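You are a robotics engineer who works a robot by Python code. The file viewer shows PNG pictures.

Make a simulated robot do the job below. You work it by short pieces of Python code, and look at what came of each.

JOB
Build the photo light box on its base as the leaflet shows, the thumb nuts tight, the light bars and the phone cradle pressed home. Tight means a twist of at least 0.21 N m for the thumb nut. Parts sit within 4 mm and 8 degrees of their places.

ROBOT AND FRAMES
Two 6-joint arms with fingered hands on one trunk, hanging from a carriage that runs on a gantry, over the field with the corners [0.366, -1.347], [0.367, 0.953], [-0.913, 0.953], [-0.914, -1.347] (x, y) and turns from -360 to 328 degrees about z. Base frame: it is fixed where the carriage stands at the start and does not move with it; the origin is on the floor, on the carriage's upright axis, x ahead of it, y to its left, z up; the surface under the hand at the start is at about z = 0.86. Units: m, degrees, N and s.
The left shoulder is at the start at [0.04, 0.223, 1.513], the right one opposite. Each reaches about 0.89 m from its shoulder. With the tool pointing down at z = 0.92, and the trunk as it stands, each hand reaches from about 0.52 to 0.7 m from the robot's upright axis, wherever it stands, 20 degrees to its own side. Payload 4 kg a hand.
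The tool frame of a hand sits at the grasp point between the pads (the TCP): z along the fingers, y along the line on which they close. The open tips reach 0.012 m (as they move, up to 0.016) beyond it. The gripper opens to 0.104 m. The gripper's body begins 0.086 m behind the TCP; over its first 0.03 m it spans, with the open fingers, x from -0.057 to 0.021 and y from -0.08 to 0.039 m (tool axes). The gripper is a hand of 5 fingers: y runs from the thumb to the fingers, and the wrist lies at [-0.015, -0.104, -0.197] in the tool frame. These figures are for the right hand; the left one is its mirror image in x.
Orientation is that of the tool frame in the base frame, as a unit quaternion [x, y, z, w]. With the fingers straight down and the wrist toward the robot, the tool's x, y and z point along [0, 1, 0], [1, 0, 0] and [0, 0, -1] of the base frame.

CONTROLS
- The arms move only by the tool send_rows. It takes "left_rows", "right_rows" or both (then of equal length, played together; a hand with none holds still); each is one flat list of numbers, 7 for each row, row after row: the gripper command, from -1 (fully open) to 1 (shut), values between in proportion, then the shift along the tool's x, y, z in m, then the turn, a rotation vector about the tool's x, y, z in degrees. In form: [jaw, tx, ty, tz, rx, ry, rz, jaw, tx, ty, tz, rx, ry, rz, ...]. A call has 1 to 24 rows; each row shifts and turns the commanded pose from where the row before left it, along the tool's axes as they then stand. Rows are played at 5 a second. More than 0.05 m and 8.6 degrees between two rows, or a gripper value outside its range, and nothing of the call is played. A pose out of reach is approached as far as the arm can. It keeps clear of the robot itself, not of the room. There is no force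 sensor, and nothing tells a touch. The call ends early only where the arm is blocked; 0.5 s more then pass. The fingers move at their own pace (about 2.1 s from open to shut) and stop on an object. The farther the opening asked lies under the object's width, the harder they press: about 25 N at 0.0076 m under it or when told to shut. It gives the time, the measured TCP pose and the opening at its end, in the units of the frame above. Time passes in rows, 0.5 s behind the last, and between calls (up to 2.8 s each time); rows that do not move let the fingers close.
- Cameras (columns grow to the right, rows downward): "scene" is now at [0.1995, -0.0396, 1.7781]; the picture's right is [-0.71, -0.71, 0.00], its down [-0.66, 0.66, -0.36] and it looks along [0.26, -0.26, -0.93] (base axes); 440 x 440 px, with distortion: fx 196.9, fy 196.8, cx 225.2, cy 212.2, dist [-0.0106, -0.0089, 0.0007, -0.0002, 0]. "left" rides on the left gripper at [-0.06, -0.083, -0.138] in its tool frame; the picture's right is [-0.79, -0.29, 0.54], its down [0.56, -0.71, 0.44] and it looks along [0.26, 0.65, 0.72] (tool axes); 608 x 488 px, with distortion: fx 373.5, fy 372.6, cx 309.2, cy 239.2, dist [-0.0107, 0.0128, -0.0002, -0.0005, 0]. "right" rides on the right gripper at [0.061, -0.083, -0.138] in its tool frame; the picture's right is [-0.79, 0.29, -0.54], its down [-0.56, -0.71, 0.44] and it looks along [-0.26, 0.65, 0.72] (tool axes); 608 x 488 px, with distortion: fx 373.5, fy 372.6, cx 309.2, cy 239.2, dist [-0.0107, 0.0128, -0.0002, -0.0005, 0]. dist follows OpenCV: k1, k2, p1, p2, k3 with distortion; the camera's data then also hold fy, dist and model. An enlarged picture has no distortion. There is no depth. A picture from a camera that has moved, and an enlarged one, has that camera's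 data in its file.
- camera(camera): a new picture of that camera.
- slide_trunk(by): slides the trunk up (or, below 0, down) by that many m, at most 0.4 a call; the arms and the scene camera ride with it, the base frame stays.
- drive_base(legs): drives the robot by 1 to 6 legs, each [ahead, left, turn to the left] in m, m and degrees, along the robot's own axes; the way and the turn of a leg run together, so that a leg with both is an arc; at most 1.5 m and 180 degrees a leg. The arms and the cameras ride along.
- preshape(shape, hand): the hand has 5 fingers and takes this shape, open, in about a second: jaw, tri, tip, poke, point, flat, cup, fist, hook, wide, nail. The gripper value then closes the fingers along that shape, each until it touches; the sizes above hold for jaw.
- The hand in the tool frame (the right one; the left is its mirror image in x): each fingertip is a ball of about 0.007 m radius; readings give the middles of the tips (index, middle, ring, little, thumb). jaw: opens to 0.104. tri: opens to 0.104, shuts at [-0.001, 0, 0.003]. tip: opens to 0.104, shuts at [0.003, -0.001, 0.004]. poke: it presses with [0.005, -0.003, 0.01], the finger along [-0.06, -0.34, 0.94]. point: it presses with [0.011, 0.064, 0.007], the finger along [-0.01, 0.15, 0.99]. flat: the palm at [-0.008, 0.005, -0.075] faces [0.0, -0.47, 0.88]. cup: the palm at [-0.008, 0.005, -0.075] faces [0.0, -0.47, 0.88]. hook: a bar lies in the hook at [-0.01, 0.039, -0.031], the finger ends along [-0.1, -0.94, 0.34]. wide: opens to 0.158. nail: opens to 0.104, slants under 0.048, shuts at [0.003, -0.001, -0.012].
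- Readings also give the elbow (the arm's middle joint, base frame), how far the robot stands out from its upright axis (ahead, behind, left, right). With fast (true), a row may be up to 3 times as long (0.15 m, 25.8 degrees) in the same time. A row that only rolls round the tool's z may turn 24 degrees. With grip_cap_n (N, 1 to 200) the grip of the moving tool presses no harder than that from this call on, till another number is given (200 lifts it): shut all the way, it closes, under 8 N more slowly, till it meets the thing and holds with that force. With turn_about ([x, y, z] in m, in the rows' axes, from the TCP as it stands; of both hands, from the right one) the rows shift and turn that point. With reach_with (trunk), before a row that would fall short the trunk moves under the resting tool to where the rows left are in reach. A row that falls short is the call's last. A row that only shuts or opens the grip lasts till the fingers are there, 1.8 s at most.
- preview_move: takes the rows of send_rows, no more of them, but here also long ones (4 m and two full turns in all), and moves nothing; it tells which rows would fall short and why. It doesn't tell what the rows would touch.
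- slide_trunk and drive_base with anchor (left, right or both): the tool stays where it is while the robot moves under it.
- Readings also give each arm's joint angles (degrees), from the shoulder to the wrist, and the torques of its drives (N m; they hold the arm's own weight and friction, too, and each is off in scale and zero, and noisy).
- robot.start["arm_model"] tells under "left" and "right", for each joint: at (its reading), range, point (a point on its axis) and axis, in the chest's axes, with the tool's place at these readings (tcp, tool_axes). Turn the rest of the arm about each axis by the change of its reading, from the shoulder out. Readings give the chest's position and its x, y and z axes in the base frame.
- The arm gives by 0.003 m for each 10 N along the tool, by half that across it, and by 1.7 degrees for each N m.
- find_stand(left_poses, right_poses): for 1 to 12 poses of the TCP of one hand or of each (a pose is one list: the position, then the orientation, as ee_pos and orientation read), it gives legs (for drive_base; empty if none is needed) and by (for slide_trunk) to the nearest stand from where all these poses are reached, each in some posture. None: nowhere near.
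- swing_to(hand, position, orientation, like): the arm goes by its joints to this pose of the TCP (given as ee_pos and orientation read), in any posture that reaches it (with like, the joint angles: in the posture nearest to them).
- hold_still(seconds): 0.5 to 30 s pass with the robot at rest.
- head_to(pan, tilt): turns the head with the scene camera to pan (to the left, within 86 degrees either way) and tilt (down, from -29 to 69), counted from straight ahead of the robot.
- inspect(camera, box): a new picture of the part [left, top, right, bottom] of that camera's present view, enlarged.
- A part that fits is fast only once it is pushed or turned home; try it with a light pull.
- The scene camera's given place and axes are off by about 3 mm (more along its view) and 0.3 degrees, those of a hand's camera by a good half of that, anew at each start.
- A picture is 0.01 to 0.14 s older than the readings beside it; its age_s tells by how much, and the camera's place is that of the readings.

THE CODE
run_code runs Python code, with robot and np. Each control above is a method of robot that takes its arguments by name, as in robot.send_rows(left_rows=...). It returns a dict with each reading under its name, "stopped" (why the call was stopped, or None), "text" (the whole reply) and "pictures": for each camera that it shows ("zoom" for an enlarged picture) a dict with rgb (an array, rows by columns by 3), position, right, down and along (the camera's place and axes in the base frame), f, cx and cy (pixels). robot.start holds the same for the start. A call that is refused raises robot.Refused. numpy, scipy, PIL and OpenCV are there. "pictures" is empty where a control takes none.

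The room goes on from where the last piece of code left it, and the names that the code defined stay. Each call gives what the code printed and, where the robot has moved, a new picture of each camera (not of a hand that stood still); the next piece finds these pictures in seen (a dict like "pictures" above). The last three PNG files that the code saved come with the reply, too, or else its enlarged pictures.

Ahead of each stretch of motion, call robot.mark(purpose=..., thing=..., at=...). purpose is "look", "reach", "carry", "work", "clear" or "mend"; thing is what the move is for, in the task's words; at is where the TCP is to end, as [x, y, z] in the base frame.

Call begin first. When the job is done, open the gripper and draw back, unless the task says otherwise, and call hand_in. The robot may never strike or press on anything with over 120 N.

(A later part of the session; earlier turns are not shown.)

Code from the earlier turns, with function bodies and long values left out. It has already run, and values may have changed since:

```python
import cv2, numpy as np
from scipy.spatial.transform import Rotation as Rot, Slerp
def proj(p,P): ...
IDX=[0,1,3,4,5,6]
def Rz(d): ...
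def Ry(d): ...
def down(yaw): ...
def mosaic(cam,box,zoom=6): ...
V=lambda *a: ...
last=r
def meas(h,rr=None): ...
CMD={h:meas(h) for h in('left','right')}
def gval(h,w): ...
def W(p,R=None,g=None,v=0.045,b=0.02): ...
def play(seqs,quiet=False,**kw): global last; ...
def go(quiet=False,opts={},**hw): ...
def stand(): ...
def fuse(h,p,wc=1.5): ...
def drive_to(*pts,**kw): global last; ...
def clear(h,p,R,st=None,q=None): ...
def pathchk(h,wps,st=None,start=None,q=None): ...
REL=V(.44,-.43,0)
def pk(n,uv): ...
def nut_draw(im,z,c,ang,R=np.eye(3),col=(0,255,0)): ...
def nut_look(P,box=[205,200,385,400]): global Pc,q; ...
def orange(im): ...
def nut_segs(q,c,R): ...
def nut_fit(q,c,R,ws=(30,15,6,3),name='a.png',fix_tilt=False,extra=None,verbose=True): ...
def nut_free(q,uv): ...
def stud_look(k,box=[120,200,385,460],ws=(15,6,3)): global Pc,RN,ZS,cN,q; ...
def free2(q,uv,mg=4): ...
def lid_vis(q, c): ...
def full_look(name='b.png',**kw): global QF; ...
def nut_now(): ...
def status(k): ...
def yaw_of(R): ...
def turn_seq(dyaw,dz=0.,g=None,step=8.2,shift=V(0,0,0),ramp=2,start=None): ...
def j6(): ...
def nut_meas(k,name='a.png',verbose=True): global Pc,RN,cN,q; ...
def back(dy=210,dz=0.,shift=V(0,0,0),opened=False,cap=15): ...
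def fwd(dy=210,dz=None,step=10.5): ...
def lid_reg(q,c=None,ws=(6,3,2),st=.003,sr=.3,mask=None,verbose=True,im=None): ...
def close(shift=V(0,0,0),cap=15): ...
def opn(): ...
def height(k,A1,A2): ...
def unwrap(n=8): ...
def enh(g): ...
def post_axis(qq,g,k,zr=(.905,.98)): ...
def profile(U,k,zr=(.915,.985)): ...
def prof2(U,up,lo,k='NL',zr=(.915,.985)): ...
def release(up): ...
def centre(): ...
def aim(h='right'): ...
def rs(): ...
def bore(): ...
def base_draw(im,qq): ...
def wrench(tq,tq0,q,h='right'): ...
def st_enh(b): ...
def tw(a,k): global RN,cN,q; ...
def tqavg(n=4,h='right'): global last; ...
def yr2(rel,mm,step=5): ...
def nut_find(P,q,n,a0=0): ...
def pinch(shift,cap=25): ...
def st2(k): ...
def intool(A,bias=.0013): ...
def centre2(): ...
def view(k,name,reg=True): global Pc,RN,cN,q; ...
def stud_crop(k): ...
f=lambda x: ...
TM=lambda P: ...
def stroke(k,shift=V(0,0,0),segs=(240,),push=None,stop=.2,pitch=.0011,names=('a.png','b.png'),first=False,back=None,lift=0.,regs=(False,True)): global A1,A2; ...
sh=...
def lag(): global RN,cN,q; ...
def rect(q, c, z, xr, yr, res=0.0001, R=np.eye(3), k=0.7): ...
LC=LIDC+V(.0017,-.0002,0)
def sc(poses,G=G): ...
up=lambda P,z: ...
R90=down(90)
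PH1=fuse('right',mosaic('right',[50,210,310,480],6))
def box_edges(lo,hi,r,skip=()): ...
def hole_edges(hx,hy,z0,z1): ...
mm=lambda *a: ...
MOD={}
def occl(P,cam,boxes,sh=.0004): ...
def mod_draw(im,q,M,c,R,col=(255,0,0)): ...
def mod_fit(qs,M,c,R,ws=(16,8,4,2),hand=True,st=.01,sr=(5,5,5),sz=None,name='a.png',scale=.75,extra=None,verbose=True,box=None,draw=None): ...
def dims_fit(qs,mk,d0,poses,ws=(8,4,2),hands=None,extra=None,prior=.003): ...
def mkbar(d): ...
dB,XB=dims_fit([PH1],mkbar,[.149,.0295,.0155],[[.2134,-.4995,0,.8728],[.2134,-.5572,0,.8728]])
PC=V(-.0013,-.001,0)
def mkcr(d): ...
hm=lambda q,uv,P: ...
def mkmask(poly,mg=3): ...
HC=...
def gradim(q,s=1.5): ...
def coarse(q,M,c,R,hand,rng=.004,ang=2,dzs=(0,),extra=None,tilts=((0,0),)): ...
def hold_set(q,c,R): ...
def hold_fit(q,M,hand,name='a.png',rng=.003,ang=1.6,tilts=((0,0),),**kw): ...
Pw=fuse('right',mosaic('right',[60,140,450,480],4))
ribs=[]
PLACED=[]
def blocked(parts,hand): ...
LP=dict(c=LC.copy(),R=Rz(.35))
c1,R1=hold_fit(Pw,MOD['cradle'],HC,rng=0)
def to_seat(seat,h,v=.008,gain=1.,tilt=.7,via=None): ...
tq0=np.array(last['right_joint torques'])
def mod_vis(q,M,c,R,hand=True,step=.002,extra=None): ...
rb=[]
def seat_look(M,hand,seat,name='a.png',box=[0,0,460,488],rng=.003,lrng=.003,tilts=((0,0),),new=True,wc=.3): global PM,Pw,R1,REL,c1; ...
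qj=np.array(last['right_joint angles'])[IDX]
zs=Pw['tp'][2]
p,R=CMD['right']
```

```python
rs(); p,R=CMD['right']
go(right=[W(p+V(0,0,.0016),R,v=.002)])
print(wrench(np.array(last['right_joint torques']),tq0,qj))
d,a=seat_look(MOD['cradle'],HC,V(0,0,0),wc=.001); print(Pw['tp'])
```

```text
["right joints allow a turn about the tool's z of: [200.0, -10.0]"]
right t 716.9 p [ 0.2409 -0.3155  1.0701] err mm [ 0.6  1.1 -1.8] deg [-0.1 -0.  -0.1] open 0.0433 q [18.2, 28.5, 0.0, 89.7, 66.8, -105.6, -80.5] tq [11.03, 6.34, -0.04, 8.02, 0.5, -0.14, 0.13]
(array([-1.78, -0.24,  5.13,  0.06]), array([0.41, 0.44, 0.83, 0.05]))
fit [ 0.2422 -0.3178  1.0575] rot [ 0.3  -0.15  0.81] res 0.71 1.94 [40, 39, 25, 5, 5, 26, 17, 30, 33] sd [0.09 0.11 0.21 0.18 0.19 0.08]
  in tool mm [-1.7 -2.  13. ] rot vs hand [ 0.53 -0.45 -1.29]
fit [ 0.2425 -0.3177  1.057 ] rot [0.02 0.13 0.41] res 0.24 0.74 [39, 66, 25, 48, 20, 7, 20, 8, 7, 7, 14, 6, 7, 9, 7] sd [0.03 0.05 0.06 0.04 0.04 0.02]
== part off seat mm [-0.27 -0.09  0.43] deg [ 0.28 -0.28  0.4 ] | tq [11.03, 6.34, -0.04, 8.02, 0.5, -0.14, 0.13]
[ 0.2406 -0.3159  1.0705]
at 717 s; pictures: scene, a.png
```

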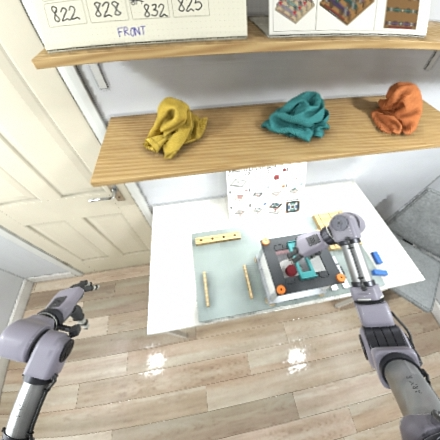

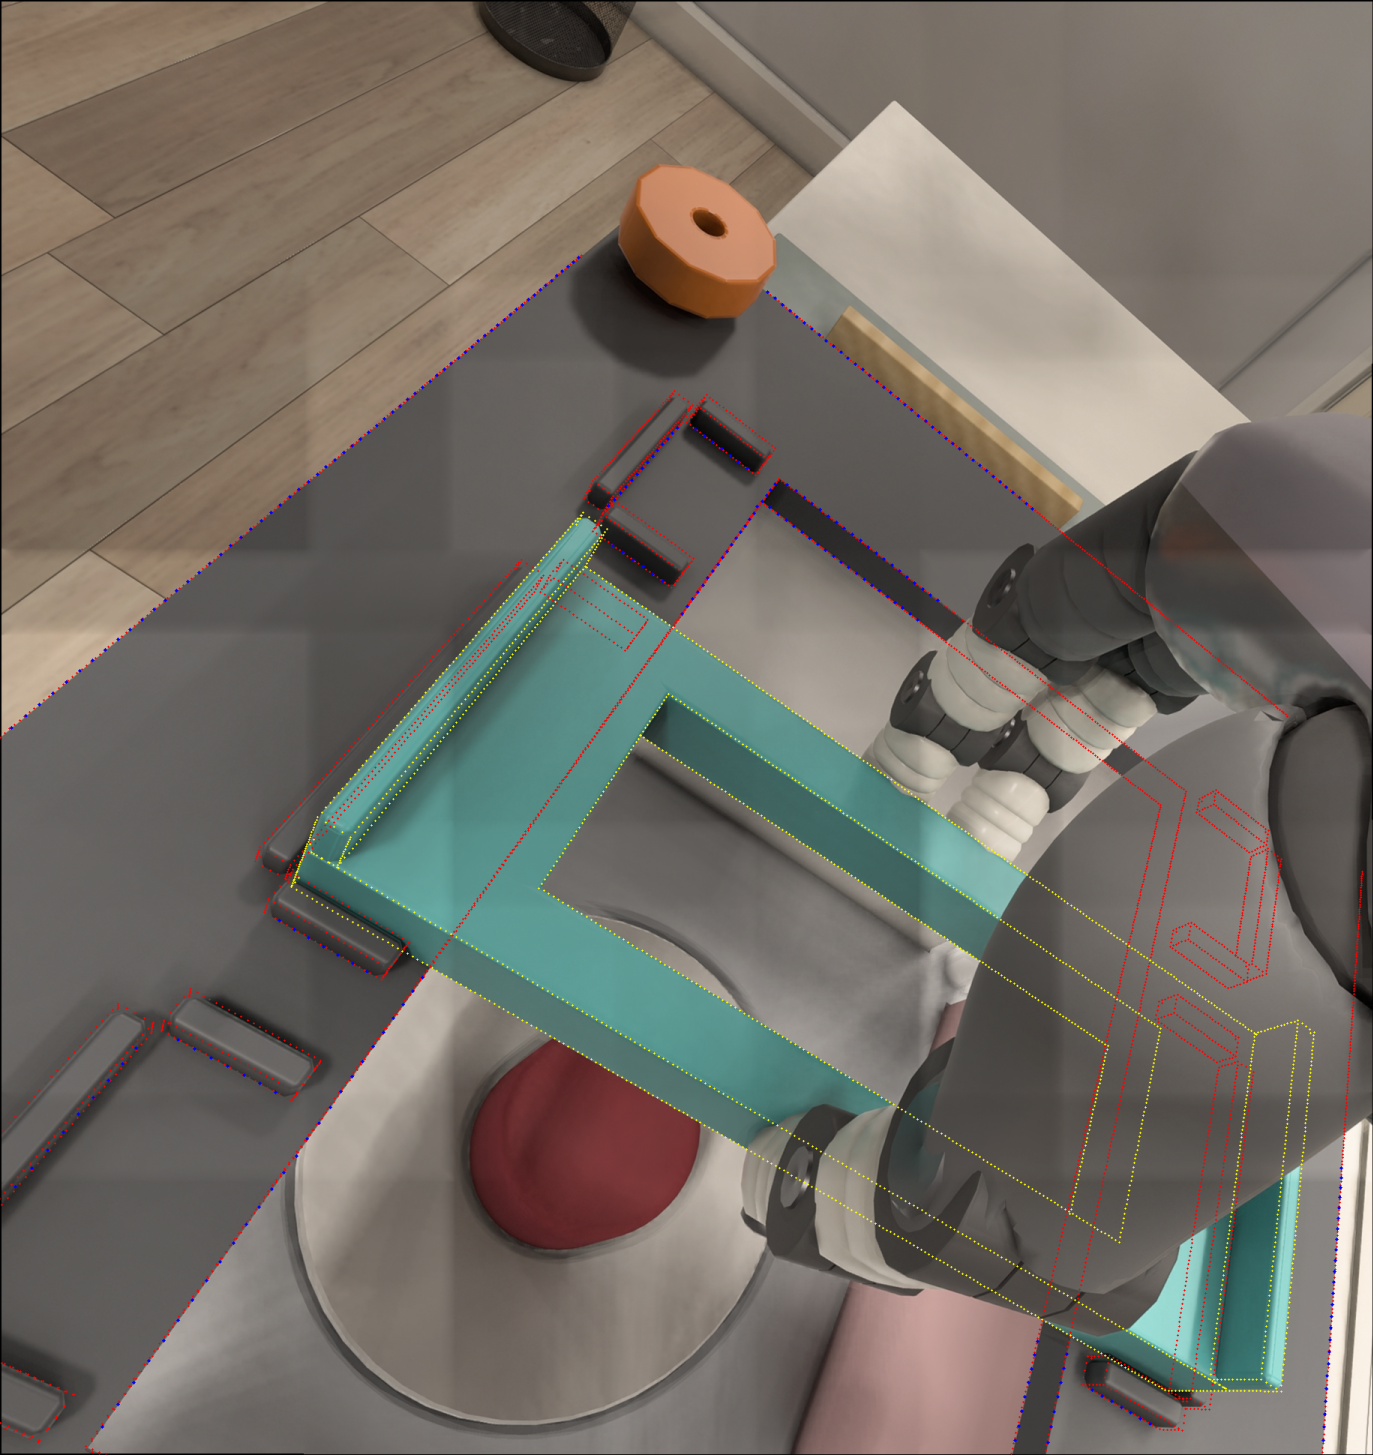

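```python
PLACED=[(MOD['cradle'],V(-.0003,-.0001,0),Rz(.2))]
rs(); p,R=CMD['right']
robot.mark(purpose='clear',thing='phone cradle',at=[float(p[0]),float(p[1]),1.10])
p2=V(p[0]+.0005,p[1]-.0005,1.0675)
play({'right':[((p+p2)/2,R,1.),(p2,R,1.),(p2,R,gval('right',.056)),(p2+V(0,0,.0005),R,gval('right',.068)),(p2+V(0,0,.001),R,gval('right',.070))]}); print(np.array(last['right_fingertips'])[[0,1,4]])
G40=gval('right',.041)
B2=V(XB[1][0],XB[1][1],.8728); B1=V(XB[0][0],XB[0][1],.8728)
Pk=V(B2[0],B2[1],.8868)-R90@PC
S=stand(); p=CMD['right'][0]
assert last['right_opening']>.062
go(right=[W(p+V(0,0,.024),R,v=.015,b=.01),W((Pk[0]+.008,p[1]-.008,1.10),R90,gval('right',.06))])
Pv=fuse('right',mosaic('right',[0,0,460,488],4)); c,R_=coarse(Pv,MOD['lid'],V(LC[0],LC[1],1.0556),Rz(.4),blocked([(MOD['cradle'],LC,np.eye(3))],HC),dzs=(-.001,0,.001),ang=.4)
cl,Rl=mod_fit(Pv,MOD['lid'],c,R_,hand=blocked([(MOD['cradle'],c,R_)],HC),ws=(8,6,4,2),sr=(.3,.3,1),name=None)
cc_,Rc_=mod_fit(Pv,MOD['cradle'],cl,Rl,hand=blocked([],HC),ws=(6,4,2),extra=lambda P:(P[:,2]>1.062)|(np.abs(P[:,0]-LC[0])<.052)); print((Rl.T@(cc_-cl))*1000,Rot.from_matrix(Rl.T@Rc_).as_rotvec(degrees=True))
```

```text
["right joints allow a turn about the tool's z of: [210.0, -10.0]"]
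right t 718.7 p [ 0.2423 -0.3185  1.0682] err mm [ 1.5 -1.4 -0.3] deg [-0.1 -0.1 -0. ] open 0.0724 q [18.3, 28.4, 0.0, 89.3, 66.6, -105.6, -80.9] tq [9.78, 6.22, -0.19, 6.07, 0.06, 0.1, 0.03]
[[ 0.0085  0.0422  0.0032]
 [-0.0103  0.0421  0.0045]
 [-0.0002 -0.0433  0.0027]]
["right joints allow a turn about the tool's z of: [190.0, -10.0]"]
right t 720.0 p [ 0.2215 -0.3248  1.1009] err mm [1.7 0.3 0.9] deg [-0.2  0.   0.1] open 0.0538 q [13.8, 35.3, 0.0, 98.5, 74.7, -103.2, -73.2] tq [8.81, 7.09, -0.43, 5.1, 0.06, 0.32, -0.05]
fit [ 0.2425 -0.3189  1.0557] rot [0.14 0.17 0.41] res 0.24 0.54 [32, 82, 25, 49, 14, 8, 15, 10, 7, 7, 4, 7, 7] sd [0.03 0.06 0.08 0.05 0.05 0.02]
fit [ 0.2421 -0.3192  1.0565] rot [0.14 0.   0.91] res 0.42 1.3 [17, 31, 39, 3, 3, 3, 17, 17, 28, 31] sd [0.13 0.16 0.3  0.22 0.27 0.13]
[-0.4171 -0.2396  0.7364] [ 0.0045 -0.1659  0.5041]
at 720 s; pictures: scene, right, a.png
```

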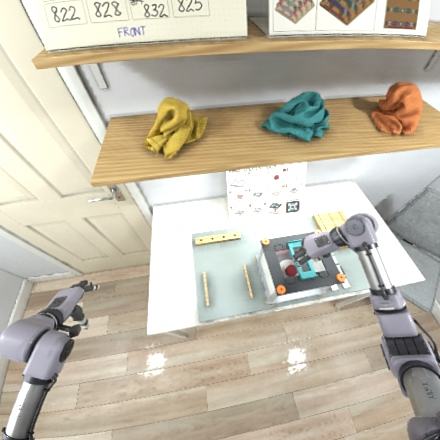

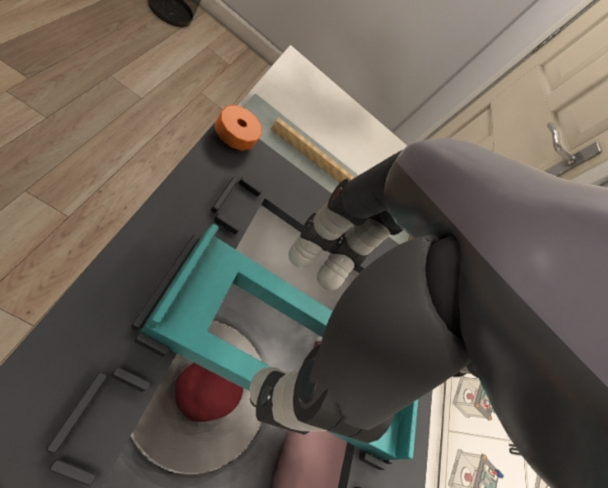

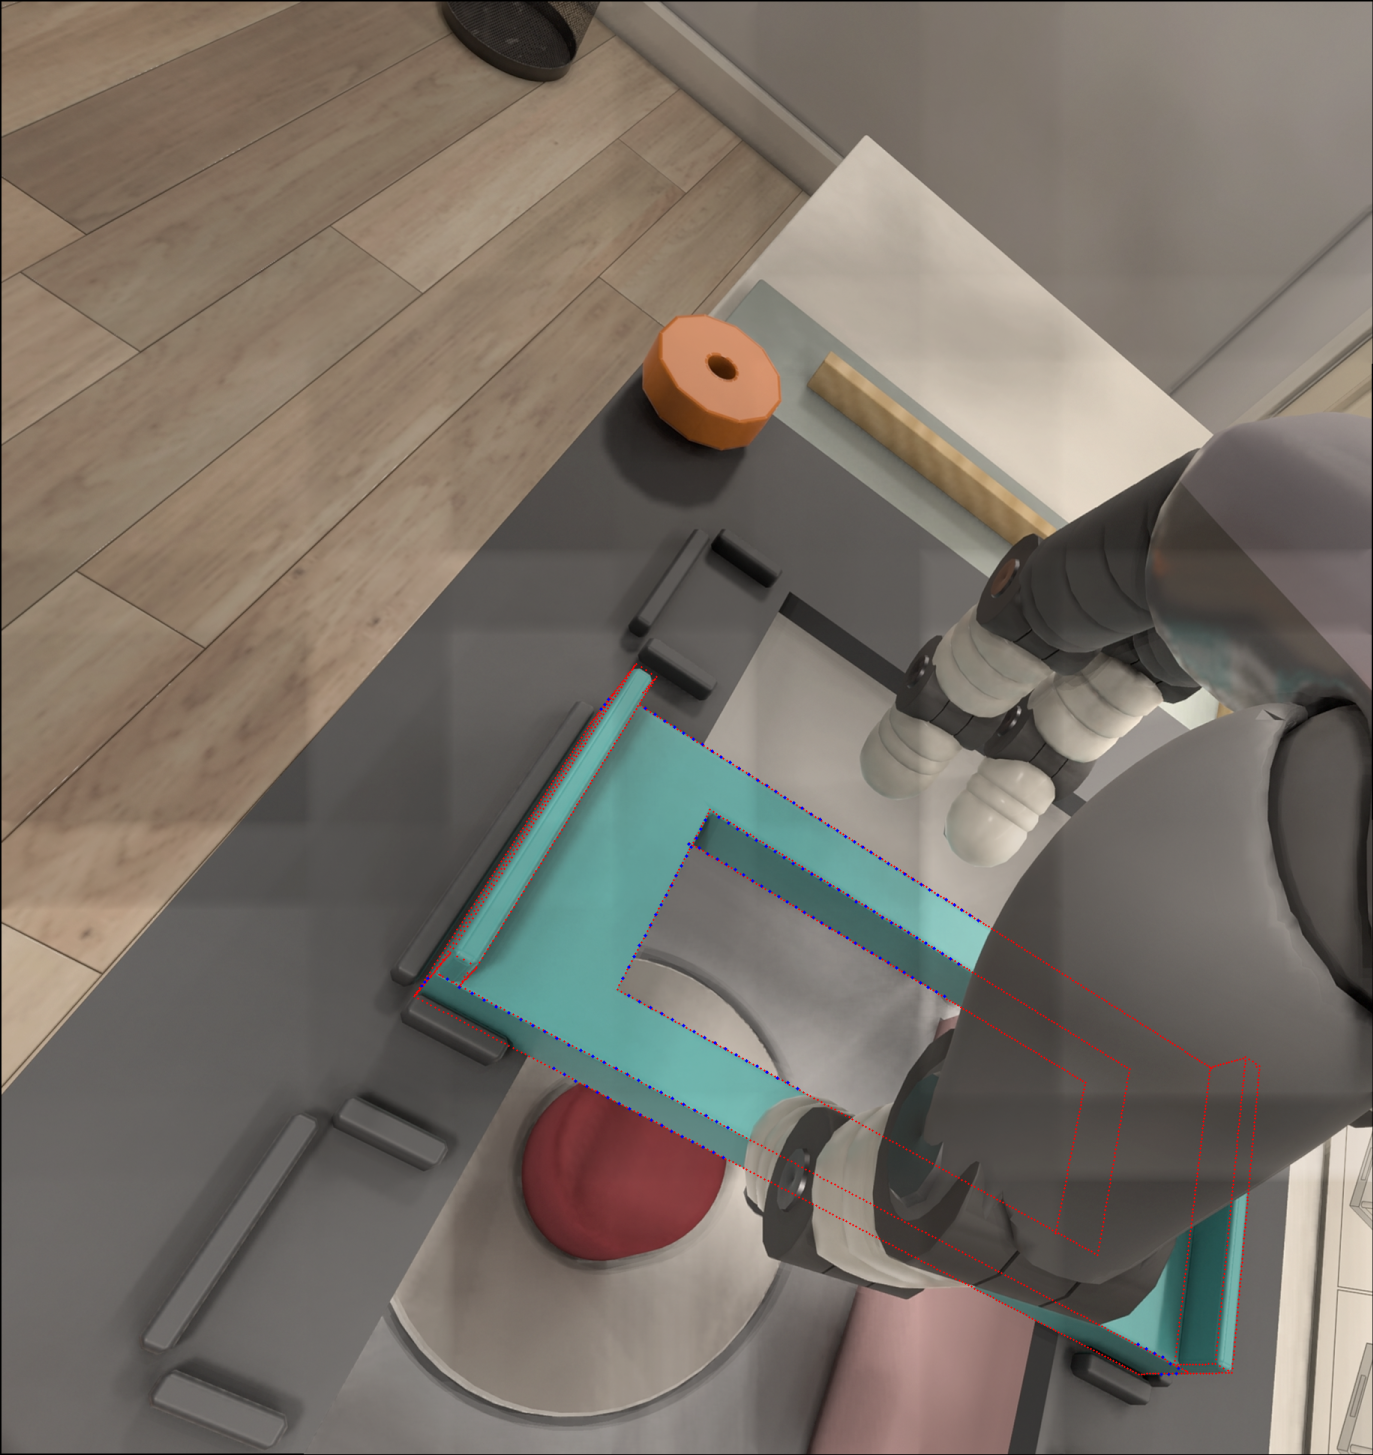

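```python
robot.mark(purpose='reach',thing='light bar',at=[float(x) for x in Pk])
drive_to(stand()[:2]+V(0,Pk[1]-CMD['right'][0][1])); rs()
wps=[W(Pk+V(0,0,.03),down(90.1),G40)]
r=pathchk('right',wps); print(r); assert r[1][0][0]>.02 and r[2]>.3
go(right=wps)
Pw=fuse('right',mosaic('right',[60,100,450,480],4))
HB=mkmask([(283,262),(296,238),(305,222),(322,205),(333,185),(383,155),(410,136),(450,137),(530,162),(612,178),(612,495),(545,495),(490,420),(465,376),(440,392),(398,420),(392,438),(372,448),(345,440),(325,435),(300,434),(275,428),(256,418),(246,395),(252,368),(270,362),(297,365),(304,350),(317,342),(324,318),(310,292),(296,285)])
c1,R1=coarse(Pw,MOD['bar'],B2,np.eye(3),HB,ang=.8)
c1,R1=mod_fit(Pw,MOD['bar'],c1,R1,hand=HB,ws=(6,4,2),sr=(.2,.2,2),sz=.0005)
print(Pw['tp'],Rot.from_matrix(Pw['tR']@R90.T).as_rotvec(degrees=True))
```

```text
stand [-0.2202 -0.2013  0.149   1.5134]
left [0.1949 0.2012 1.1001]
right [ 0.2195 -0.5561  1.0998]
(7, ((0.072, 'palm', 'box'), array([ 0.213, -0.556,  0.95 ])), 0.8)
["right joints allow a turn about the tool's z of: [260.0, -70.0]"]
right t 724.3 p [ 0.2117 -0.5565  0.9175] err mm [-0.1 -0.6  0.7] deg [-0.1 -0.  -0.1] open 0.0412 q [16.3, 22.1, 0.0, 65.3, 57.7, -89.9, -101.2] tq [8.66, 5.04, -0.05, 6.3, -0.11, -0.19, 0.04]
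fit [ 0.2136 -0.5548  0.8727] rot [ 0.01 -0.02  0.42] res 0.27 0.71 [37, 27, 14, 6] sd [0.08 0.17 0.34 0.2  0.21 0.13]
[ 0.212  -0.5561  0.9171] [-0.0737 -0.0065  0.0577]
at 724 s; pictures: scene, right, left, a.png
```

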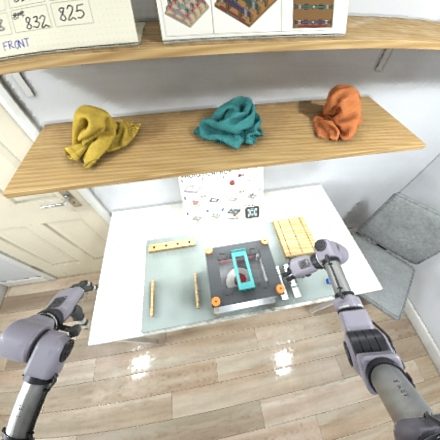

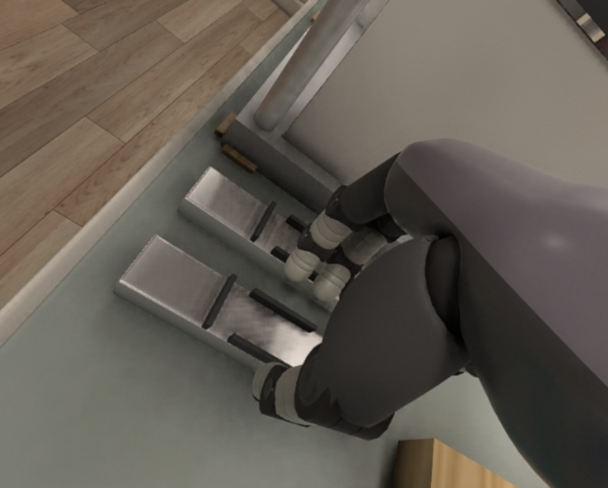

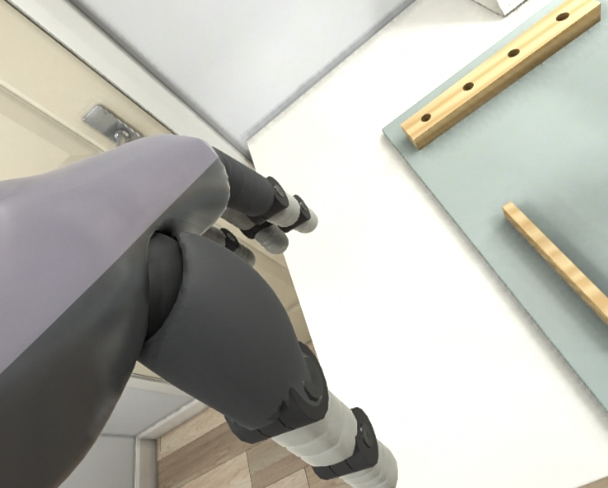

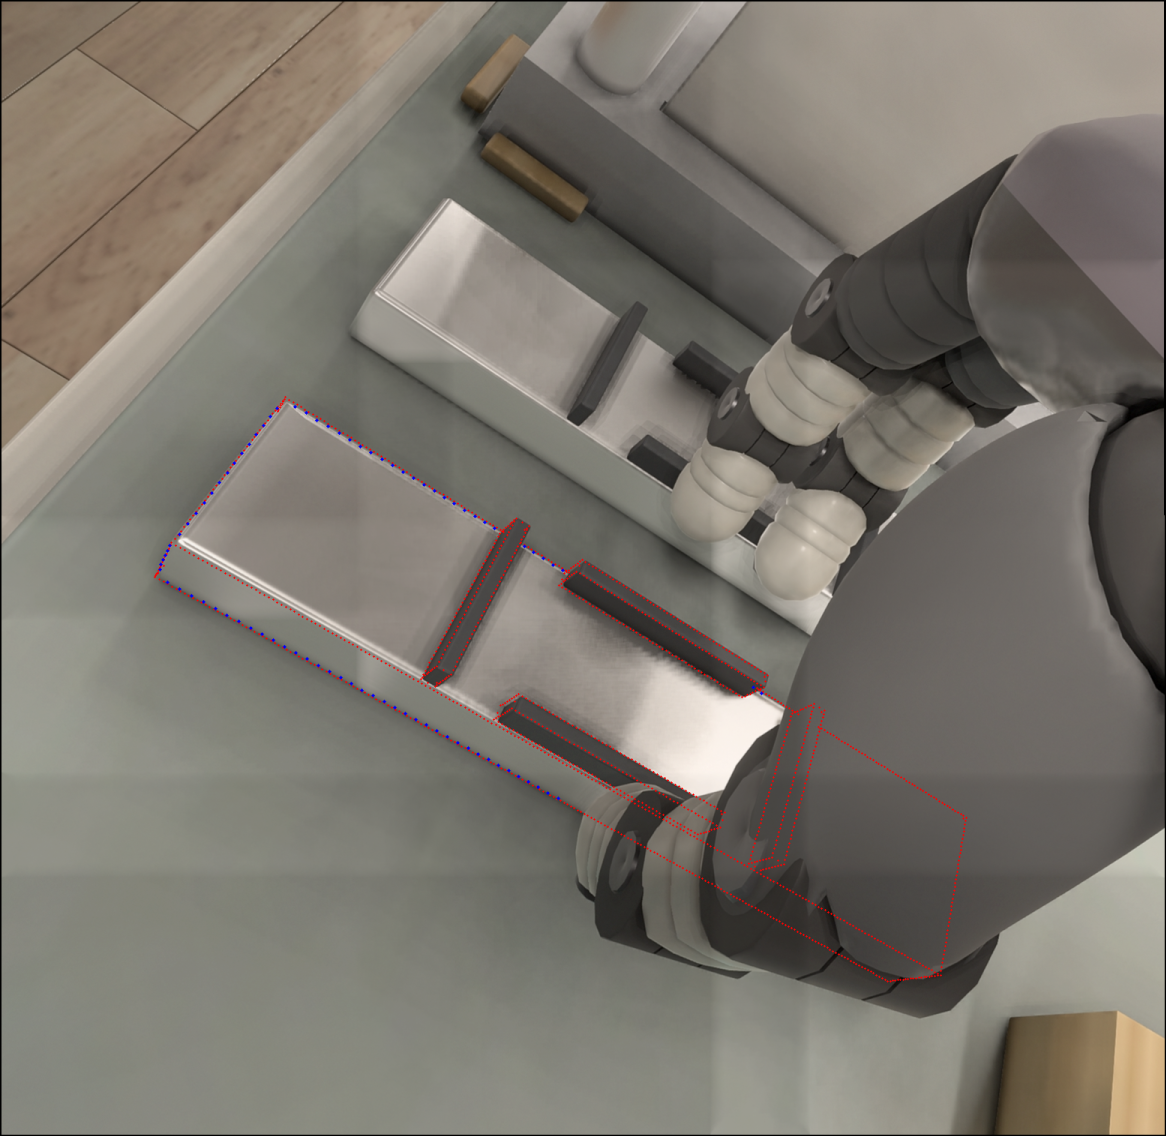

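```python
def mkbar2(d):
    L,W_,H,h,sl,so,si,ei,eo,ey=d; r=.0008
    bx=[(V(-L/2,-W_/2,0),V(L/2,W_/2,H)),(V(-sl,si,H),V(sl,so,H+h)),(V(-sl,-so,H),V(sl,-si,H+h)),(V(ei,-ey,H),V(eo,ey,H+h)),(V(-eo,-ey,H),V(-ei,ey,H+h))]
    return dict(boxes=bx,edges=box_edges(*bx[0],r)+sum([box_edges(*b,1e-6) for b in bx[1:]],[]),draw=[])
d0=np.array([148.8,30,14.9,7,20,14.35,11.85,30.75,33.25,14.4])/1000
dB,XB_=dims_fit([PH1],mkbar2,d0,[XB[0],XB[1]],ws=(4,3,2),prior=.0007)
PH3=Pw
dB2,XB2=dims_fit([PH3],mkbar2,dB,[[c1[0],c1[1],.3,.8728],[c1[0],c1[1]+.058,.3,.8728]],ws=(5,3,2),prior=.00015,hands=[HB])
MOD['bar']=mkbar2(dB2)
c1,R1=mod_fit(Pw,MOD['bar'],V(XB2[0][0],XB2[0][1],.8728),Rz(XB2[0][2]),hand=HB,ws=(4,2))
```

```text
dims [149.18  29.54  15.78   7.01  19.84  14.42  11.93  30.71  33.54  14.37] [array([ 0.2135, -0.4992,  0.0298,  0.8728]), array([ 0.2135, -0.5571,  0.0876,  0.8728])] res 0.25
dims [148.77  29.47  15.8    6.94  19.79  14.42  11.9   30.71  33.53  14.41] [array([ 0.2137, -0.5551,  0.3921,  0.8728]), array([ 0.2139, -0.4982,  0.1855,  0.8728])] res 0.21
fit [ 0.2137 -0.5551  0.8727] rot [-0.05  0.14  0.45] res 0.24 0.5 [37, 27, 13, 6, 18, 18, 10, 13, 13, 13] sd [0.1  0.19 0.33 0.23 0.34 0.18]
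at 724 s; pictures: a.png
```

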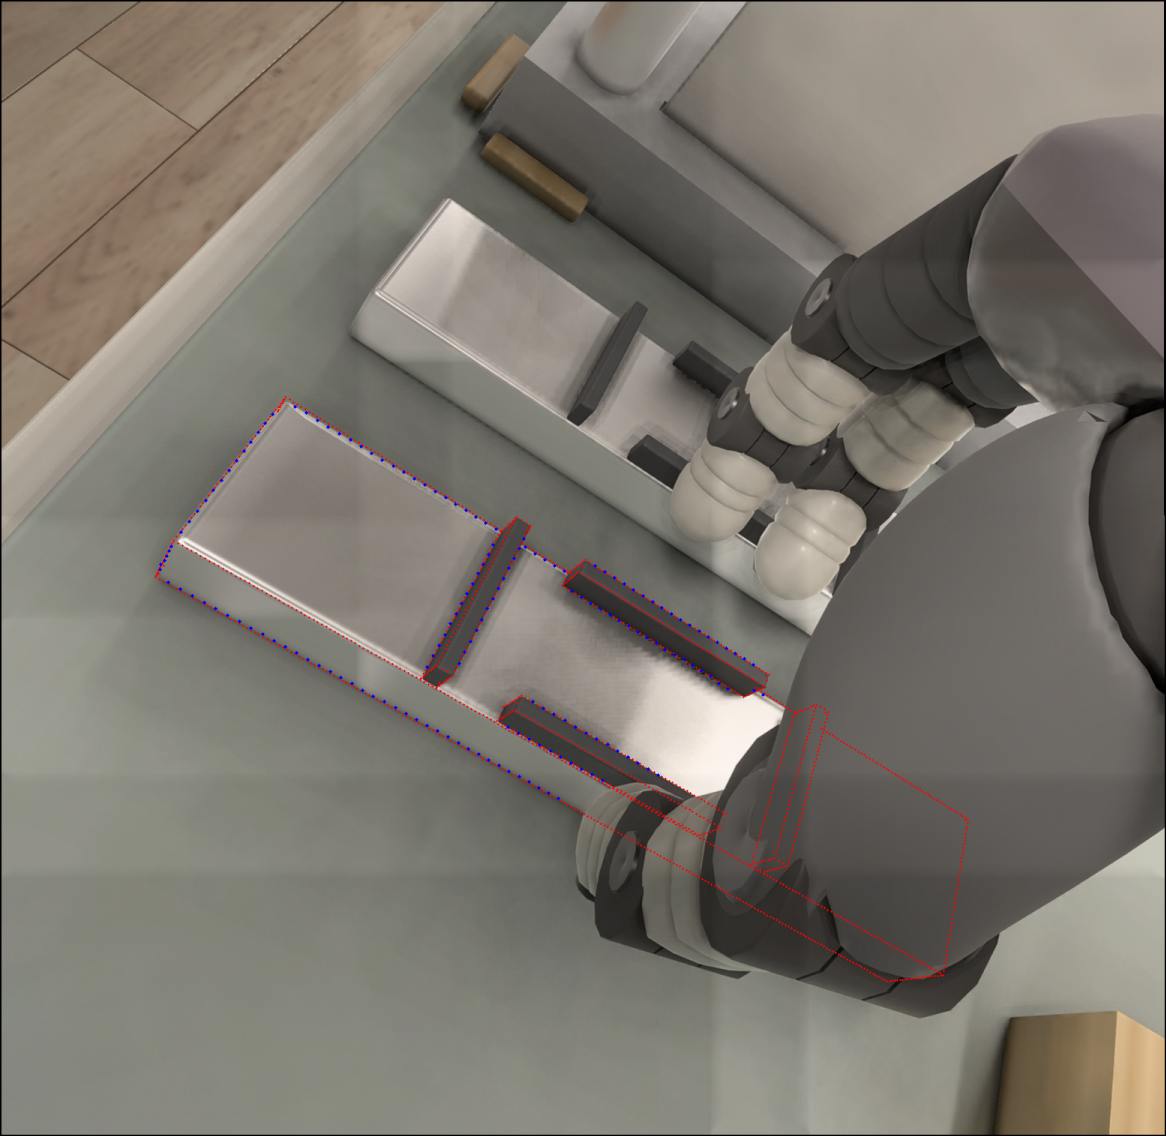

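```python
PC=V(-.0013,-.0005,0)
def bar_pick(c,yaw,hv):
    global Pw,c1,R1
    p,R=CMD['right']; d=V(c[0],c[1],.8876)-(Pw['tp']+Pw['tR']@PC); dy=yaw+.5-Rot.from_matrix(Pw['tR']@R90.T).as_rotvec(degrees=True)[2]; print(d,dy)
    go(right=[W(p+V(d[0],d[1],d[2]*hv),Rz(dy)@R,G40,v=.012,b=.004),W(p+d,None,G40,v=.012)])
    Pw=fuse('right',mosaic('right',[60,140,450,480],4))
    c1,R1=coarse(Pw,MOD['bar'],c,Rz(yaw),HB,ang=.4,rng=.003); c1,R1=mod_fit(Pw,MOD['bar'],c1,R1,hand=HB,ws=(6,4,2),sr=(.3,.3,2),sz=.001)
    e=Pw['tp']+Pw['tR']@PC-c1; print('pinch centre off',e*1000); return e
e=bar_pick(V(XB2[0][0],XB2[0][1],.8728),XB2[0][2],.4)
assert np.abs(e[:2]).max()<.002 and .0135<e[2]<.0165
p,R=CMD['right']; sh=-e*V(.6,.6,0)
play({'right':[(p+sh,R,gval('right',.036)),(p+sh,R,gval('right',.032)),(p+sh,R,1.),(p+sh,R,1.)]},grip_cap_n=25); print(np.array(last['right_fingertips'])[[0,1,4]])
HB2=mkmask([(276,270),(285,250),(297,232),(318,205),(333,185),(383,155),(410,136),(450,137),(530,162),(612,178),(612,495),(545,495),(490,420),(465,376),(440,392),(398,415),(385,428),(360,432),(325,420),(300,415),(272,400),(257,380),(254,360),(262,344),(285,338),(306,341),(316,330),(326,312),(308,296),(290,286)])
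Pw=fuse('right',mosaic('right',[60,140,450,480],4)); hold_set(Pw,c1,R1); c1,R1=hold_fit(Pw,MOD['bar'],HB2)
```

```text
[ 0.0004  0.0015 -0.0295] 0.834382701374082
["right joints allow a turn about the tool's z of: [260.0, -30.0]"]
right t 725.4 p [ 0.2136 -0.5572  0.8946] err mm [ 1.4 -2.8  7.3] deg [ 1.  -0.4  0.4] open 0.0423 q [20.3, 20.6, 0.0, 54.9, 56.9, -87.6, -108.5] tq [6.45, 3.4, -0.54, 2.8, -0.92, 2.34, -0.07]
fit [ 0.2124 -0.5562  0.8695] rot [-0.35  0.06  0.36] res 0.22 0.49 [37, 25, 13, 6, 16, 4, 14, 13, 13, 13] sd [0.08 0.17 0.27 0.21 0.26 0.15]
pinch centre off [ 1.7975  0.1472 21.4074]
Traceback (most recent call last):
  File "code262", line 10, in <module>
    assert np.abs(e[:2]).max()<.002 and .0135<e[2]<.0165
           ^^^^^^^^^^^^^^^^^^^^^^^^^^^^^^^^^^^^^^^^^^^^^
AssertionError
at 725 s; pictures: scene, right, a.png
```

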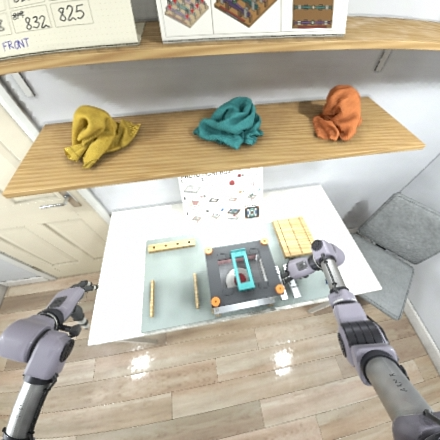

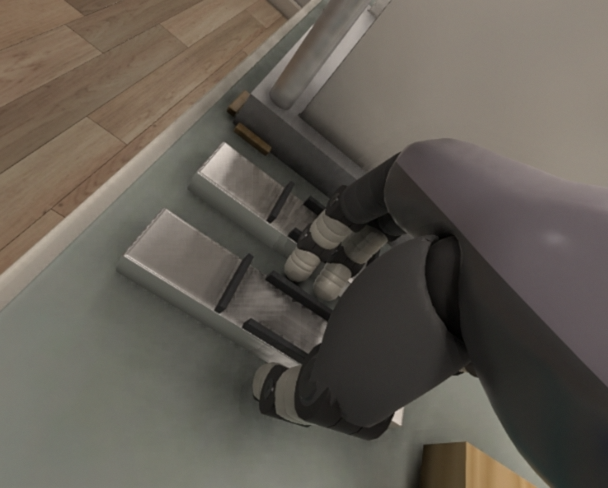

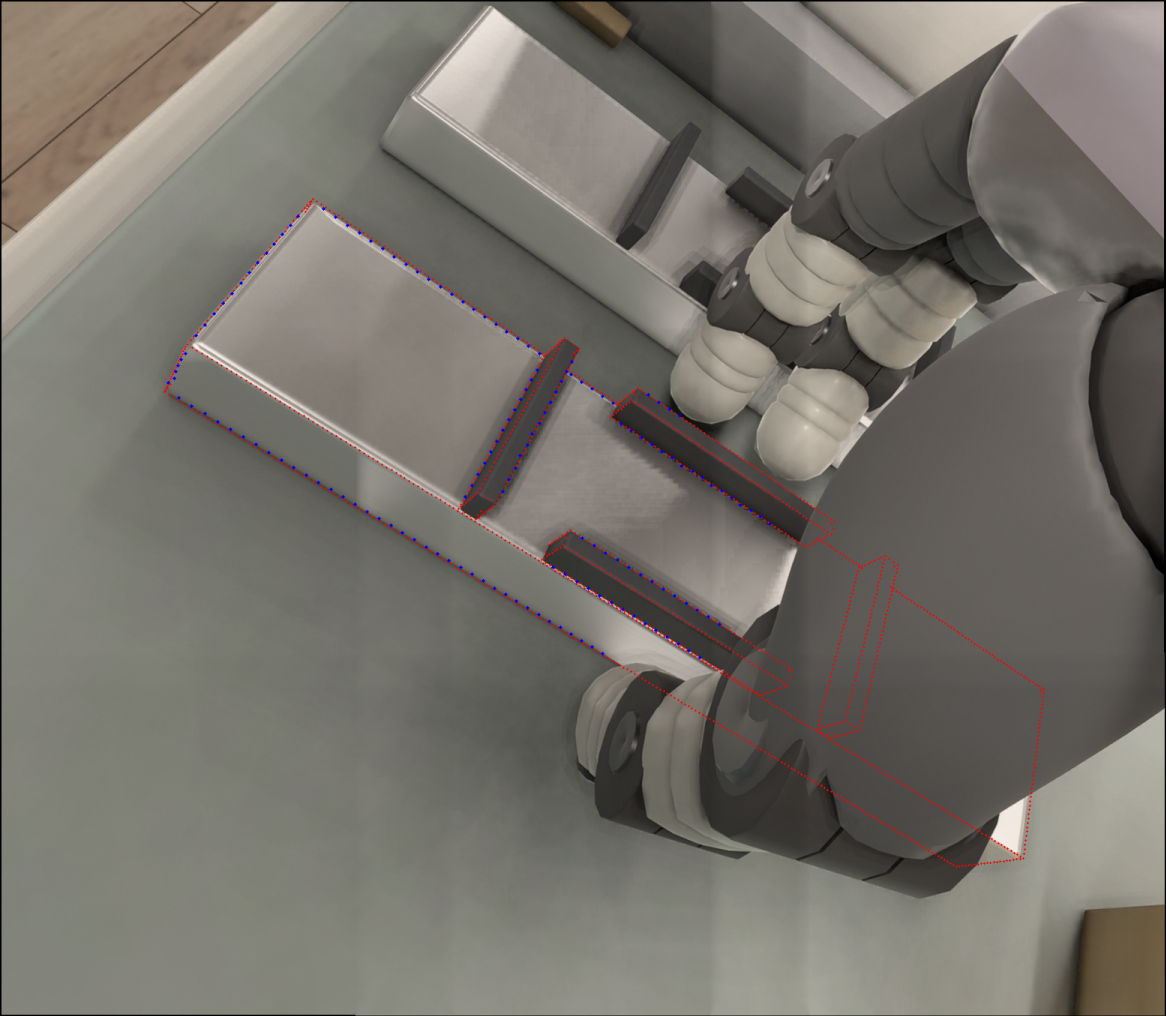

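```python
print(wrench(np.array(last['right_joint torques']),np.array([9.2,4.8,-.1,5.8,.05,-.3,.02]),np.array(last['right_joint angles'])[IDX]))
rs(); p,R=CMD['right']; print(p)
robot.mark(purpose='mend',thing='light bar',at=[float(p[0]),float(p[1]),.895])
go(right=[W(V(p[0],p[1]-.002,.8952),R,G40,v=.005)])
Pw=fuse('right',mosaic('right',[60,100,450,480],4))
cb1,Rb1=coarse(Pw,MOD['bar'],V(.2139,-.4982,.8728),np.eye(3),HB,ang=2,rng=.004); cb1,Rb1=mod_fit(Pw,MOD['bar'],cb1,Rb1,hand=HB,ws=(6,4,2),sr=(.5,.5,2),sz=.001,name=None)
c1,R1=coarse(Pw,MOD['bar'],V(.2137,-.5551,.8728),Rz(.4),HB,ang=.8,rng=.003); c1,R1=mod_fit(Pw,MOD['bar'],c1,R1,hand=HB,ws=(6,4,2),sr=(.3,.3,2),sz=.001,draw=lambda im:mod_draw(im,Pw,MOD['bar'],cb1,Rb1,(255,255,0)))
e=Pw['tp']+Pw['tR']@PC-c1; print('pinch centre off',e*1000)
```

```text
(array([  6.84,  -1.91, -19.18,  -0.44]), array([0.36, 0.4 , 0.81, 0.05]))
[ 0.2123 -0.5551  0.8869]
["right joints allow a turn about the tool's z of: [260.0, -40.0]"]
right t 726.3 p [ 0.2129 -0.5585  0.8968] err mm [ 0.6 -1.4  1.6] deg [ 0.3 -0.1  0.3] open 0.0409 q [19.4, 20.8, 0.0, 56.9, 56.3, -87.9, -106.9] tq [7.91, 4.91, -0.45, 5.19, -0.42, -0.1, 0.06]
fit [ 0.2134 -0.4997  0.8715] rot [-0.38  0.03 -0.02] res 0.17 0.36 [30, 25, 13, 6, 3, 3, 13, 13] sd [0.09 0.48 0.47 0.68 0.31 0.28]
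fit [ 0.2129 -0.5567  0.8725] rot [-0.24  0.02  0.24] res 0.24 0.52 [38, 25, 13, 6, 16, 4, 14, 13, 13, 13] sd [0.07 0.16 0.26 0.22 0.23 0.14]
pinch centre off [ 1.2067 -1.1546 23.1563]
at 726 s; pictures: scene, a.png
```

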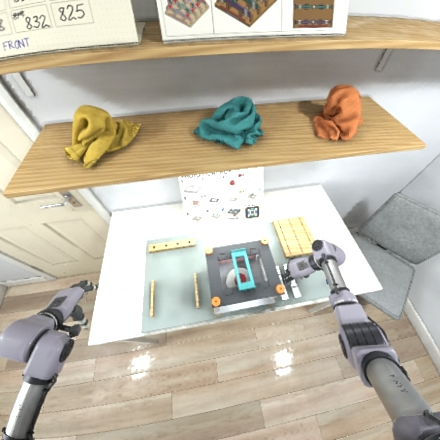

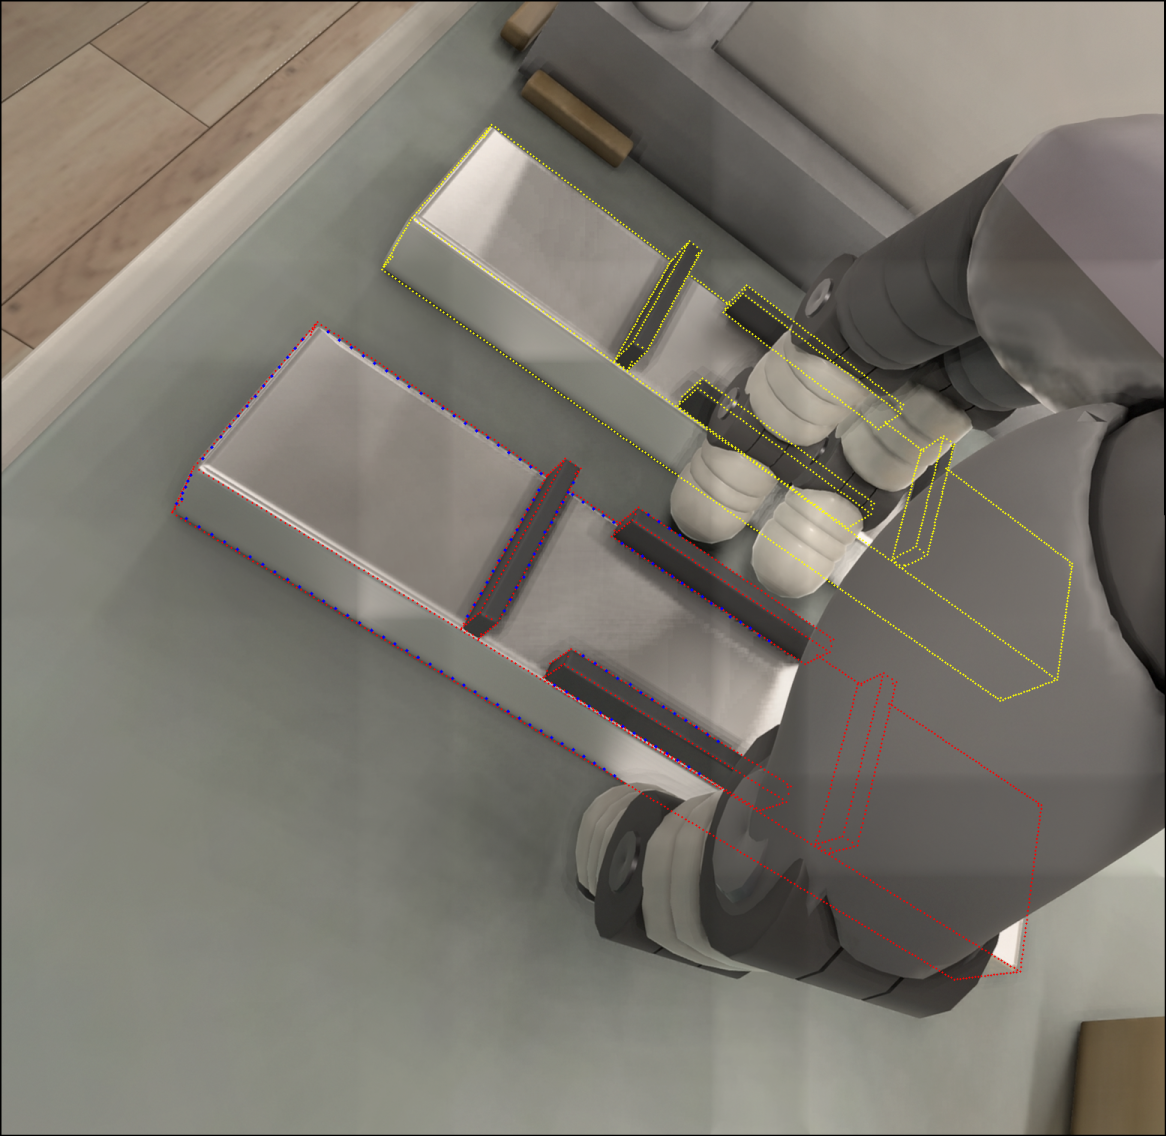

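```python
robot.mark(purpose='reach',thing='light bar',at=[float(x) for x in CMD['right'][0]])
p,R=CMD['right']; sh=V(-.0008,.0006,-.0008)
play({'right':[(p+sh*V(1,0,0),R,gval('right',.036)),(p+sh,R,gval('right',.032)),(p+sh,R,1.),(p+sh,R,1.)]},grip_cap_n=25); print(np.array(last['right_fingertips'])[[0,1,4]])
HB2=mkmask([(276,270),(285,250),(297,232),(318,205),(333,185),(383,155),(410,136),(450,137),(530,162),(612,178),(612,495),(545,495),(490,420),(465,376),(440,392),(398,415),(385,428),(360,432),(325,420),(300,415),(272,400),(257,380),(254,360),(262,344),(285,338),(306,341),(316,330),(326,312),(308,296),(290,286)])
Pw=fuse('right',mosaic('right',[60,140,450,480],4)); hold_set(Pw,c1,R1); c1,R1=hold_fit(Pw,MOD['bar'],HB2)
```

```text
["right joints allow a turn about the tool's z of: [260.0, -40.0]"]
right t 727.8 p [ 0.2123 -0.5558  0.8954] err mm [0.8 0.7 1. ] deg [ 0.  -0.1 -0. ] open 0.0247 q [19.3, 20.6, 0.0, 57.1, 55.9, -87.8, -106.7] tq [9.01, 5.44, -0.46, 5.82, -0.14, -0.12, -0.03]
[[ 0.007   0.0201  0.0036]
 [-0.0103  0.0197  0.0028]
 [ 0.0001 -0.0187  0.002 ]]
fit [ 0.2134 -0.5564  0.8726] rot [-0.25 -0.04 -0.81] res 0.21 0.58 [33, 25, 13, 3, 6, 6, 15, 4, 6, 13, 13] sd [0.07 0.09 0.2  0.25 0.2  0.08]
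  in tool mm [-1.6 -0.1 22.3] rot vs hand [-0.26  0.02 -1.76]
at 728 s; pictures: scene, right, a.png
```

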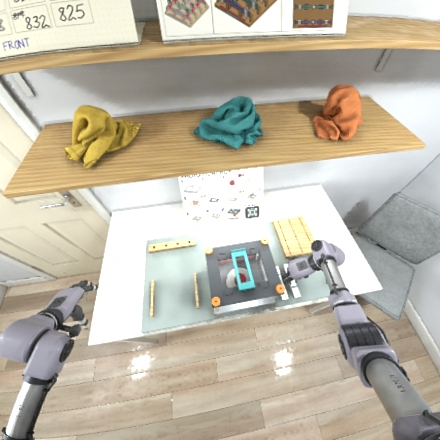

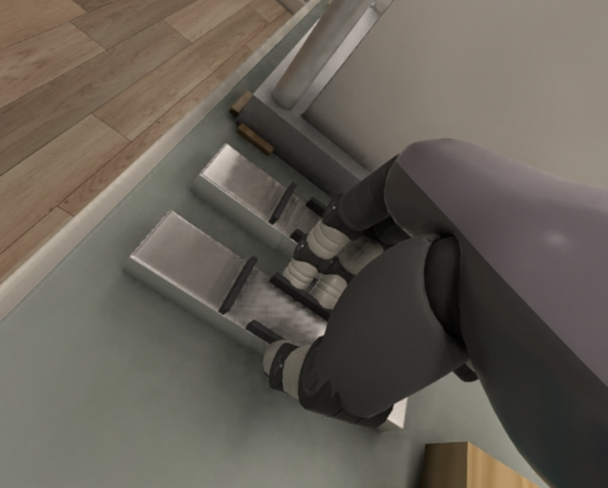

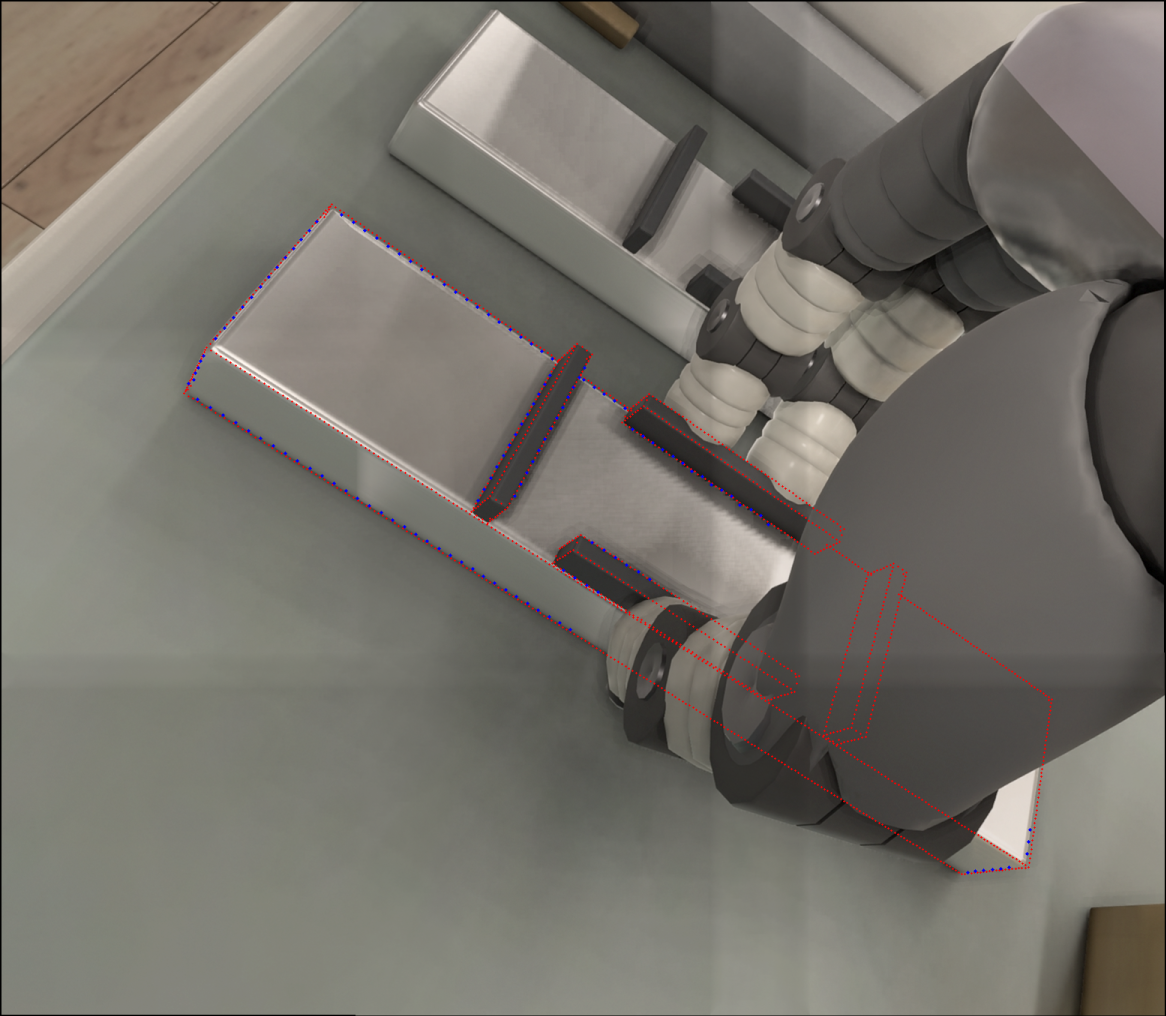

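```python
SL=V(0,.066,0); SR=V(0,-.066,0)
tg=LC+Rz(.4)@SL
robot.mark(purpose='carry',thing='light bar',at=[float(tg[0]),float(tg[1]),1.078])
rs(); p,R=CMD['right']
wps=[W(p+V(0,-.003,.025),R,v=.012,b=.012),W((tg[0]-.0013,p[1]-.003,1.113),down(91.6))]
r=pathchk('right',wps); print(r); assert r[1][0][0]>.02 and r[2]>.25
go(right=wps)
Pw=fuse('right',mosaic('right',[60,140,450,480],4)); c1,R1=hold_fit(Pw,MOD['bar'],HB2,tilts=((0,0),(0,2),(0,-2),(2,0),(-2,0)))
print(np.array(last['right_fingertips'])[[0,1,4]])
```

```text
(9, ((0.074, 'palm', 'box'), array([ 0.212, -0.558,  0.904])), 0.5)
["right joints allow a turn about the tool's z of: [190.0, -10.0]"]
right t 730.1 p [ 0.2408 -0.5605  1.1123] err mm [-0.1 -1.  -0.7] deg [0.1 0.  0. ] open 0.0244 q [19.5, 33.0, 0.0, 93.7, 73.0, -107.4, -75.3] tq [10.09, 6.88, -0.09, 5.93, 0.12, 0.22, 0.07]
fit [ 0.2425 -0.5597  1.0903] rot [-0.99 -0.26 -1.31] res 0.26 0.94 [35, 25, 13, 4, 6, 6, 15, 5, 7, 13, 13] sd [0.06 0.09 0.15 0.24 0.13 0.07]
  in tool mm [-1.5 -0.4 22.6] rot vs hand [-1.06 -0.26 -2.88]
[[ 0.007   0.0201  0.0036]
 [-0.0103  0.0197  0.0028]
 [ 0.0006 -0.0181  0.0016]]
at 730 s; pictures: scene, right, a.png
```

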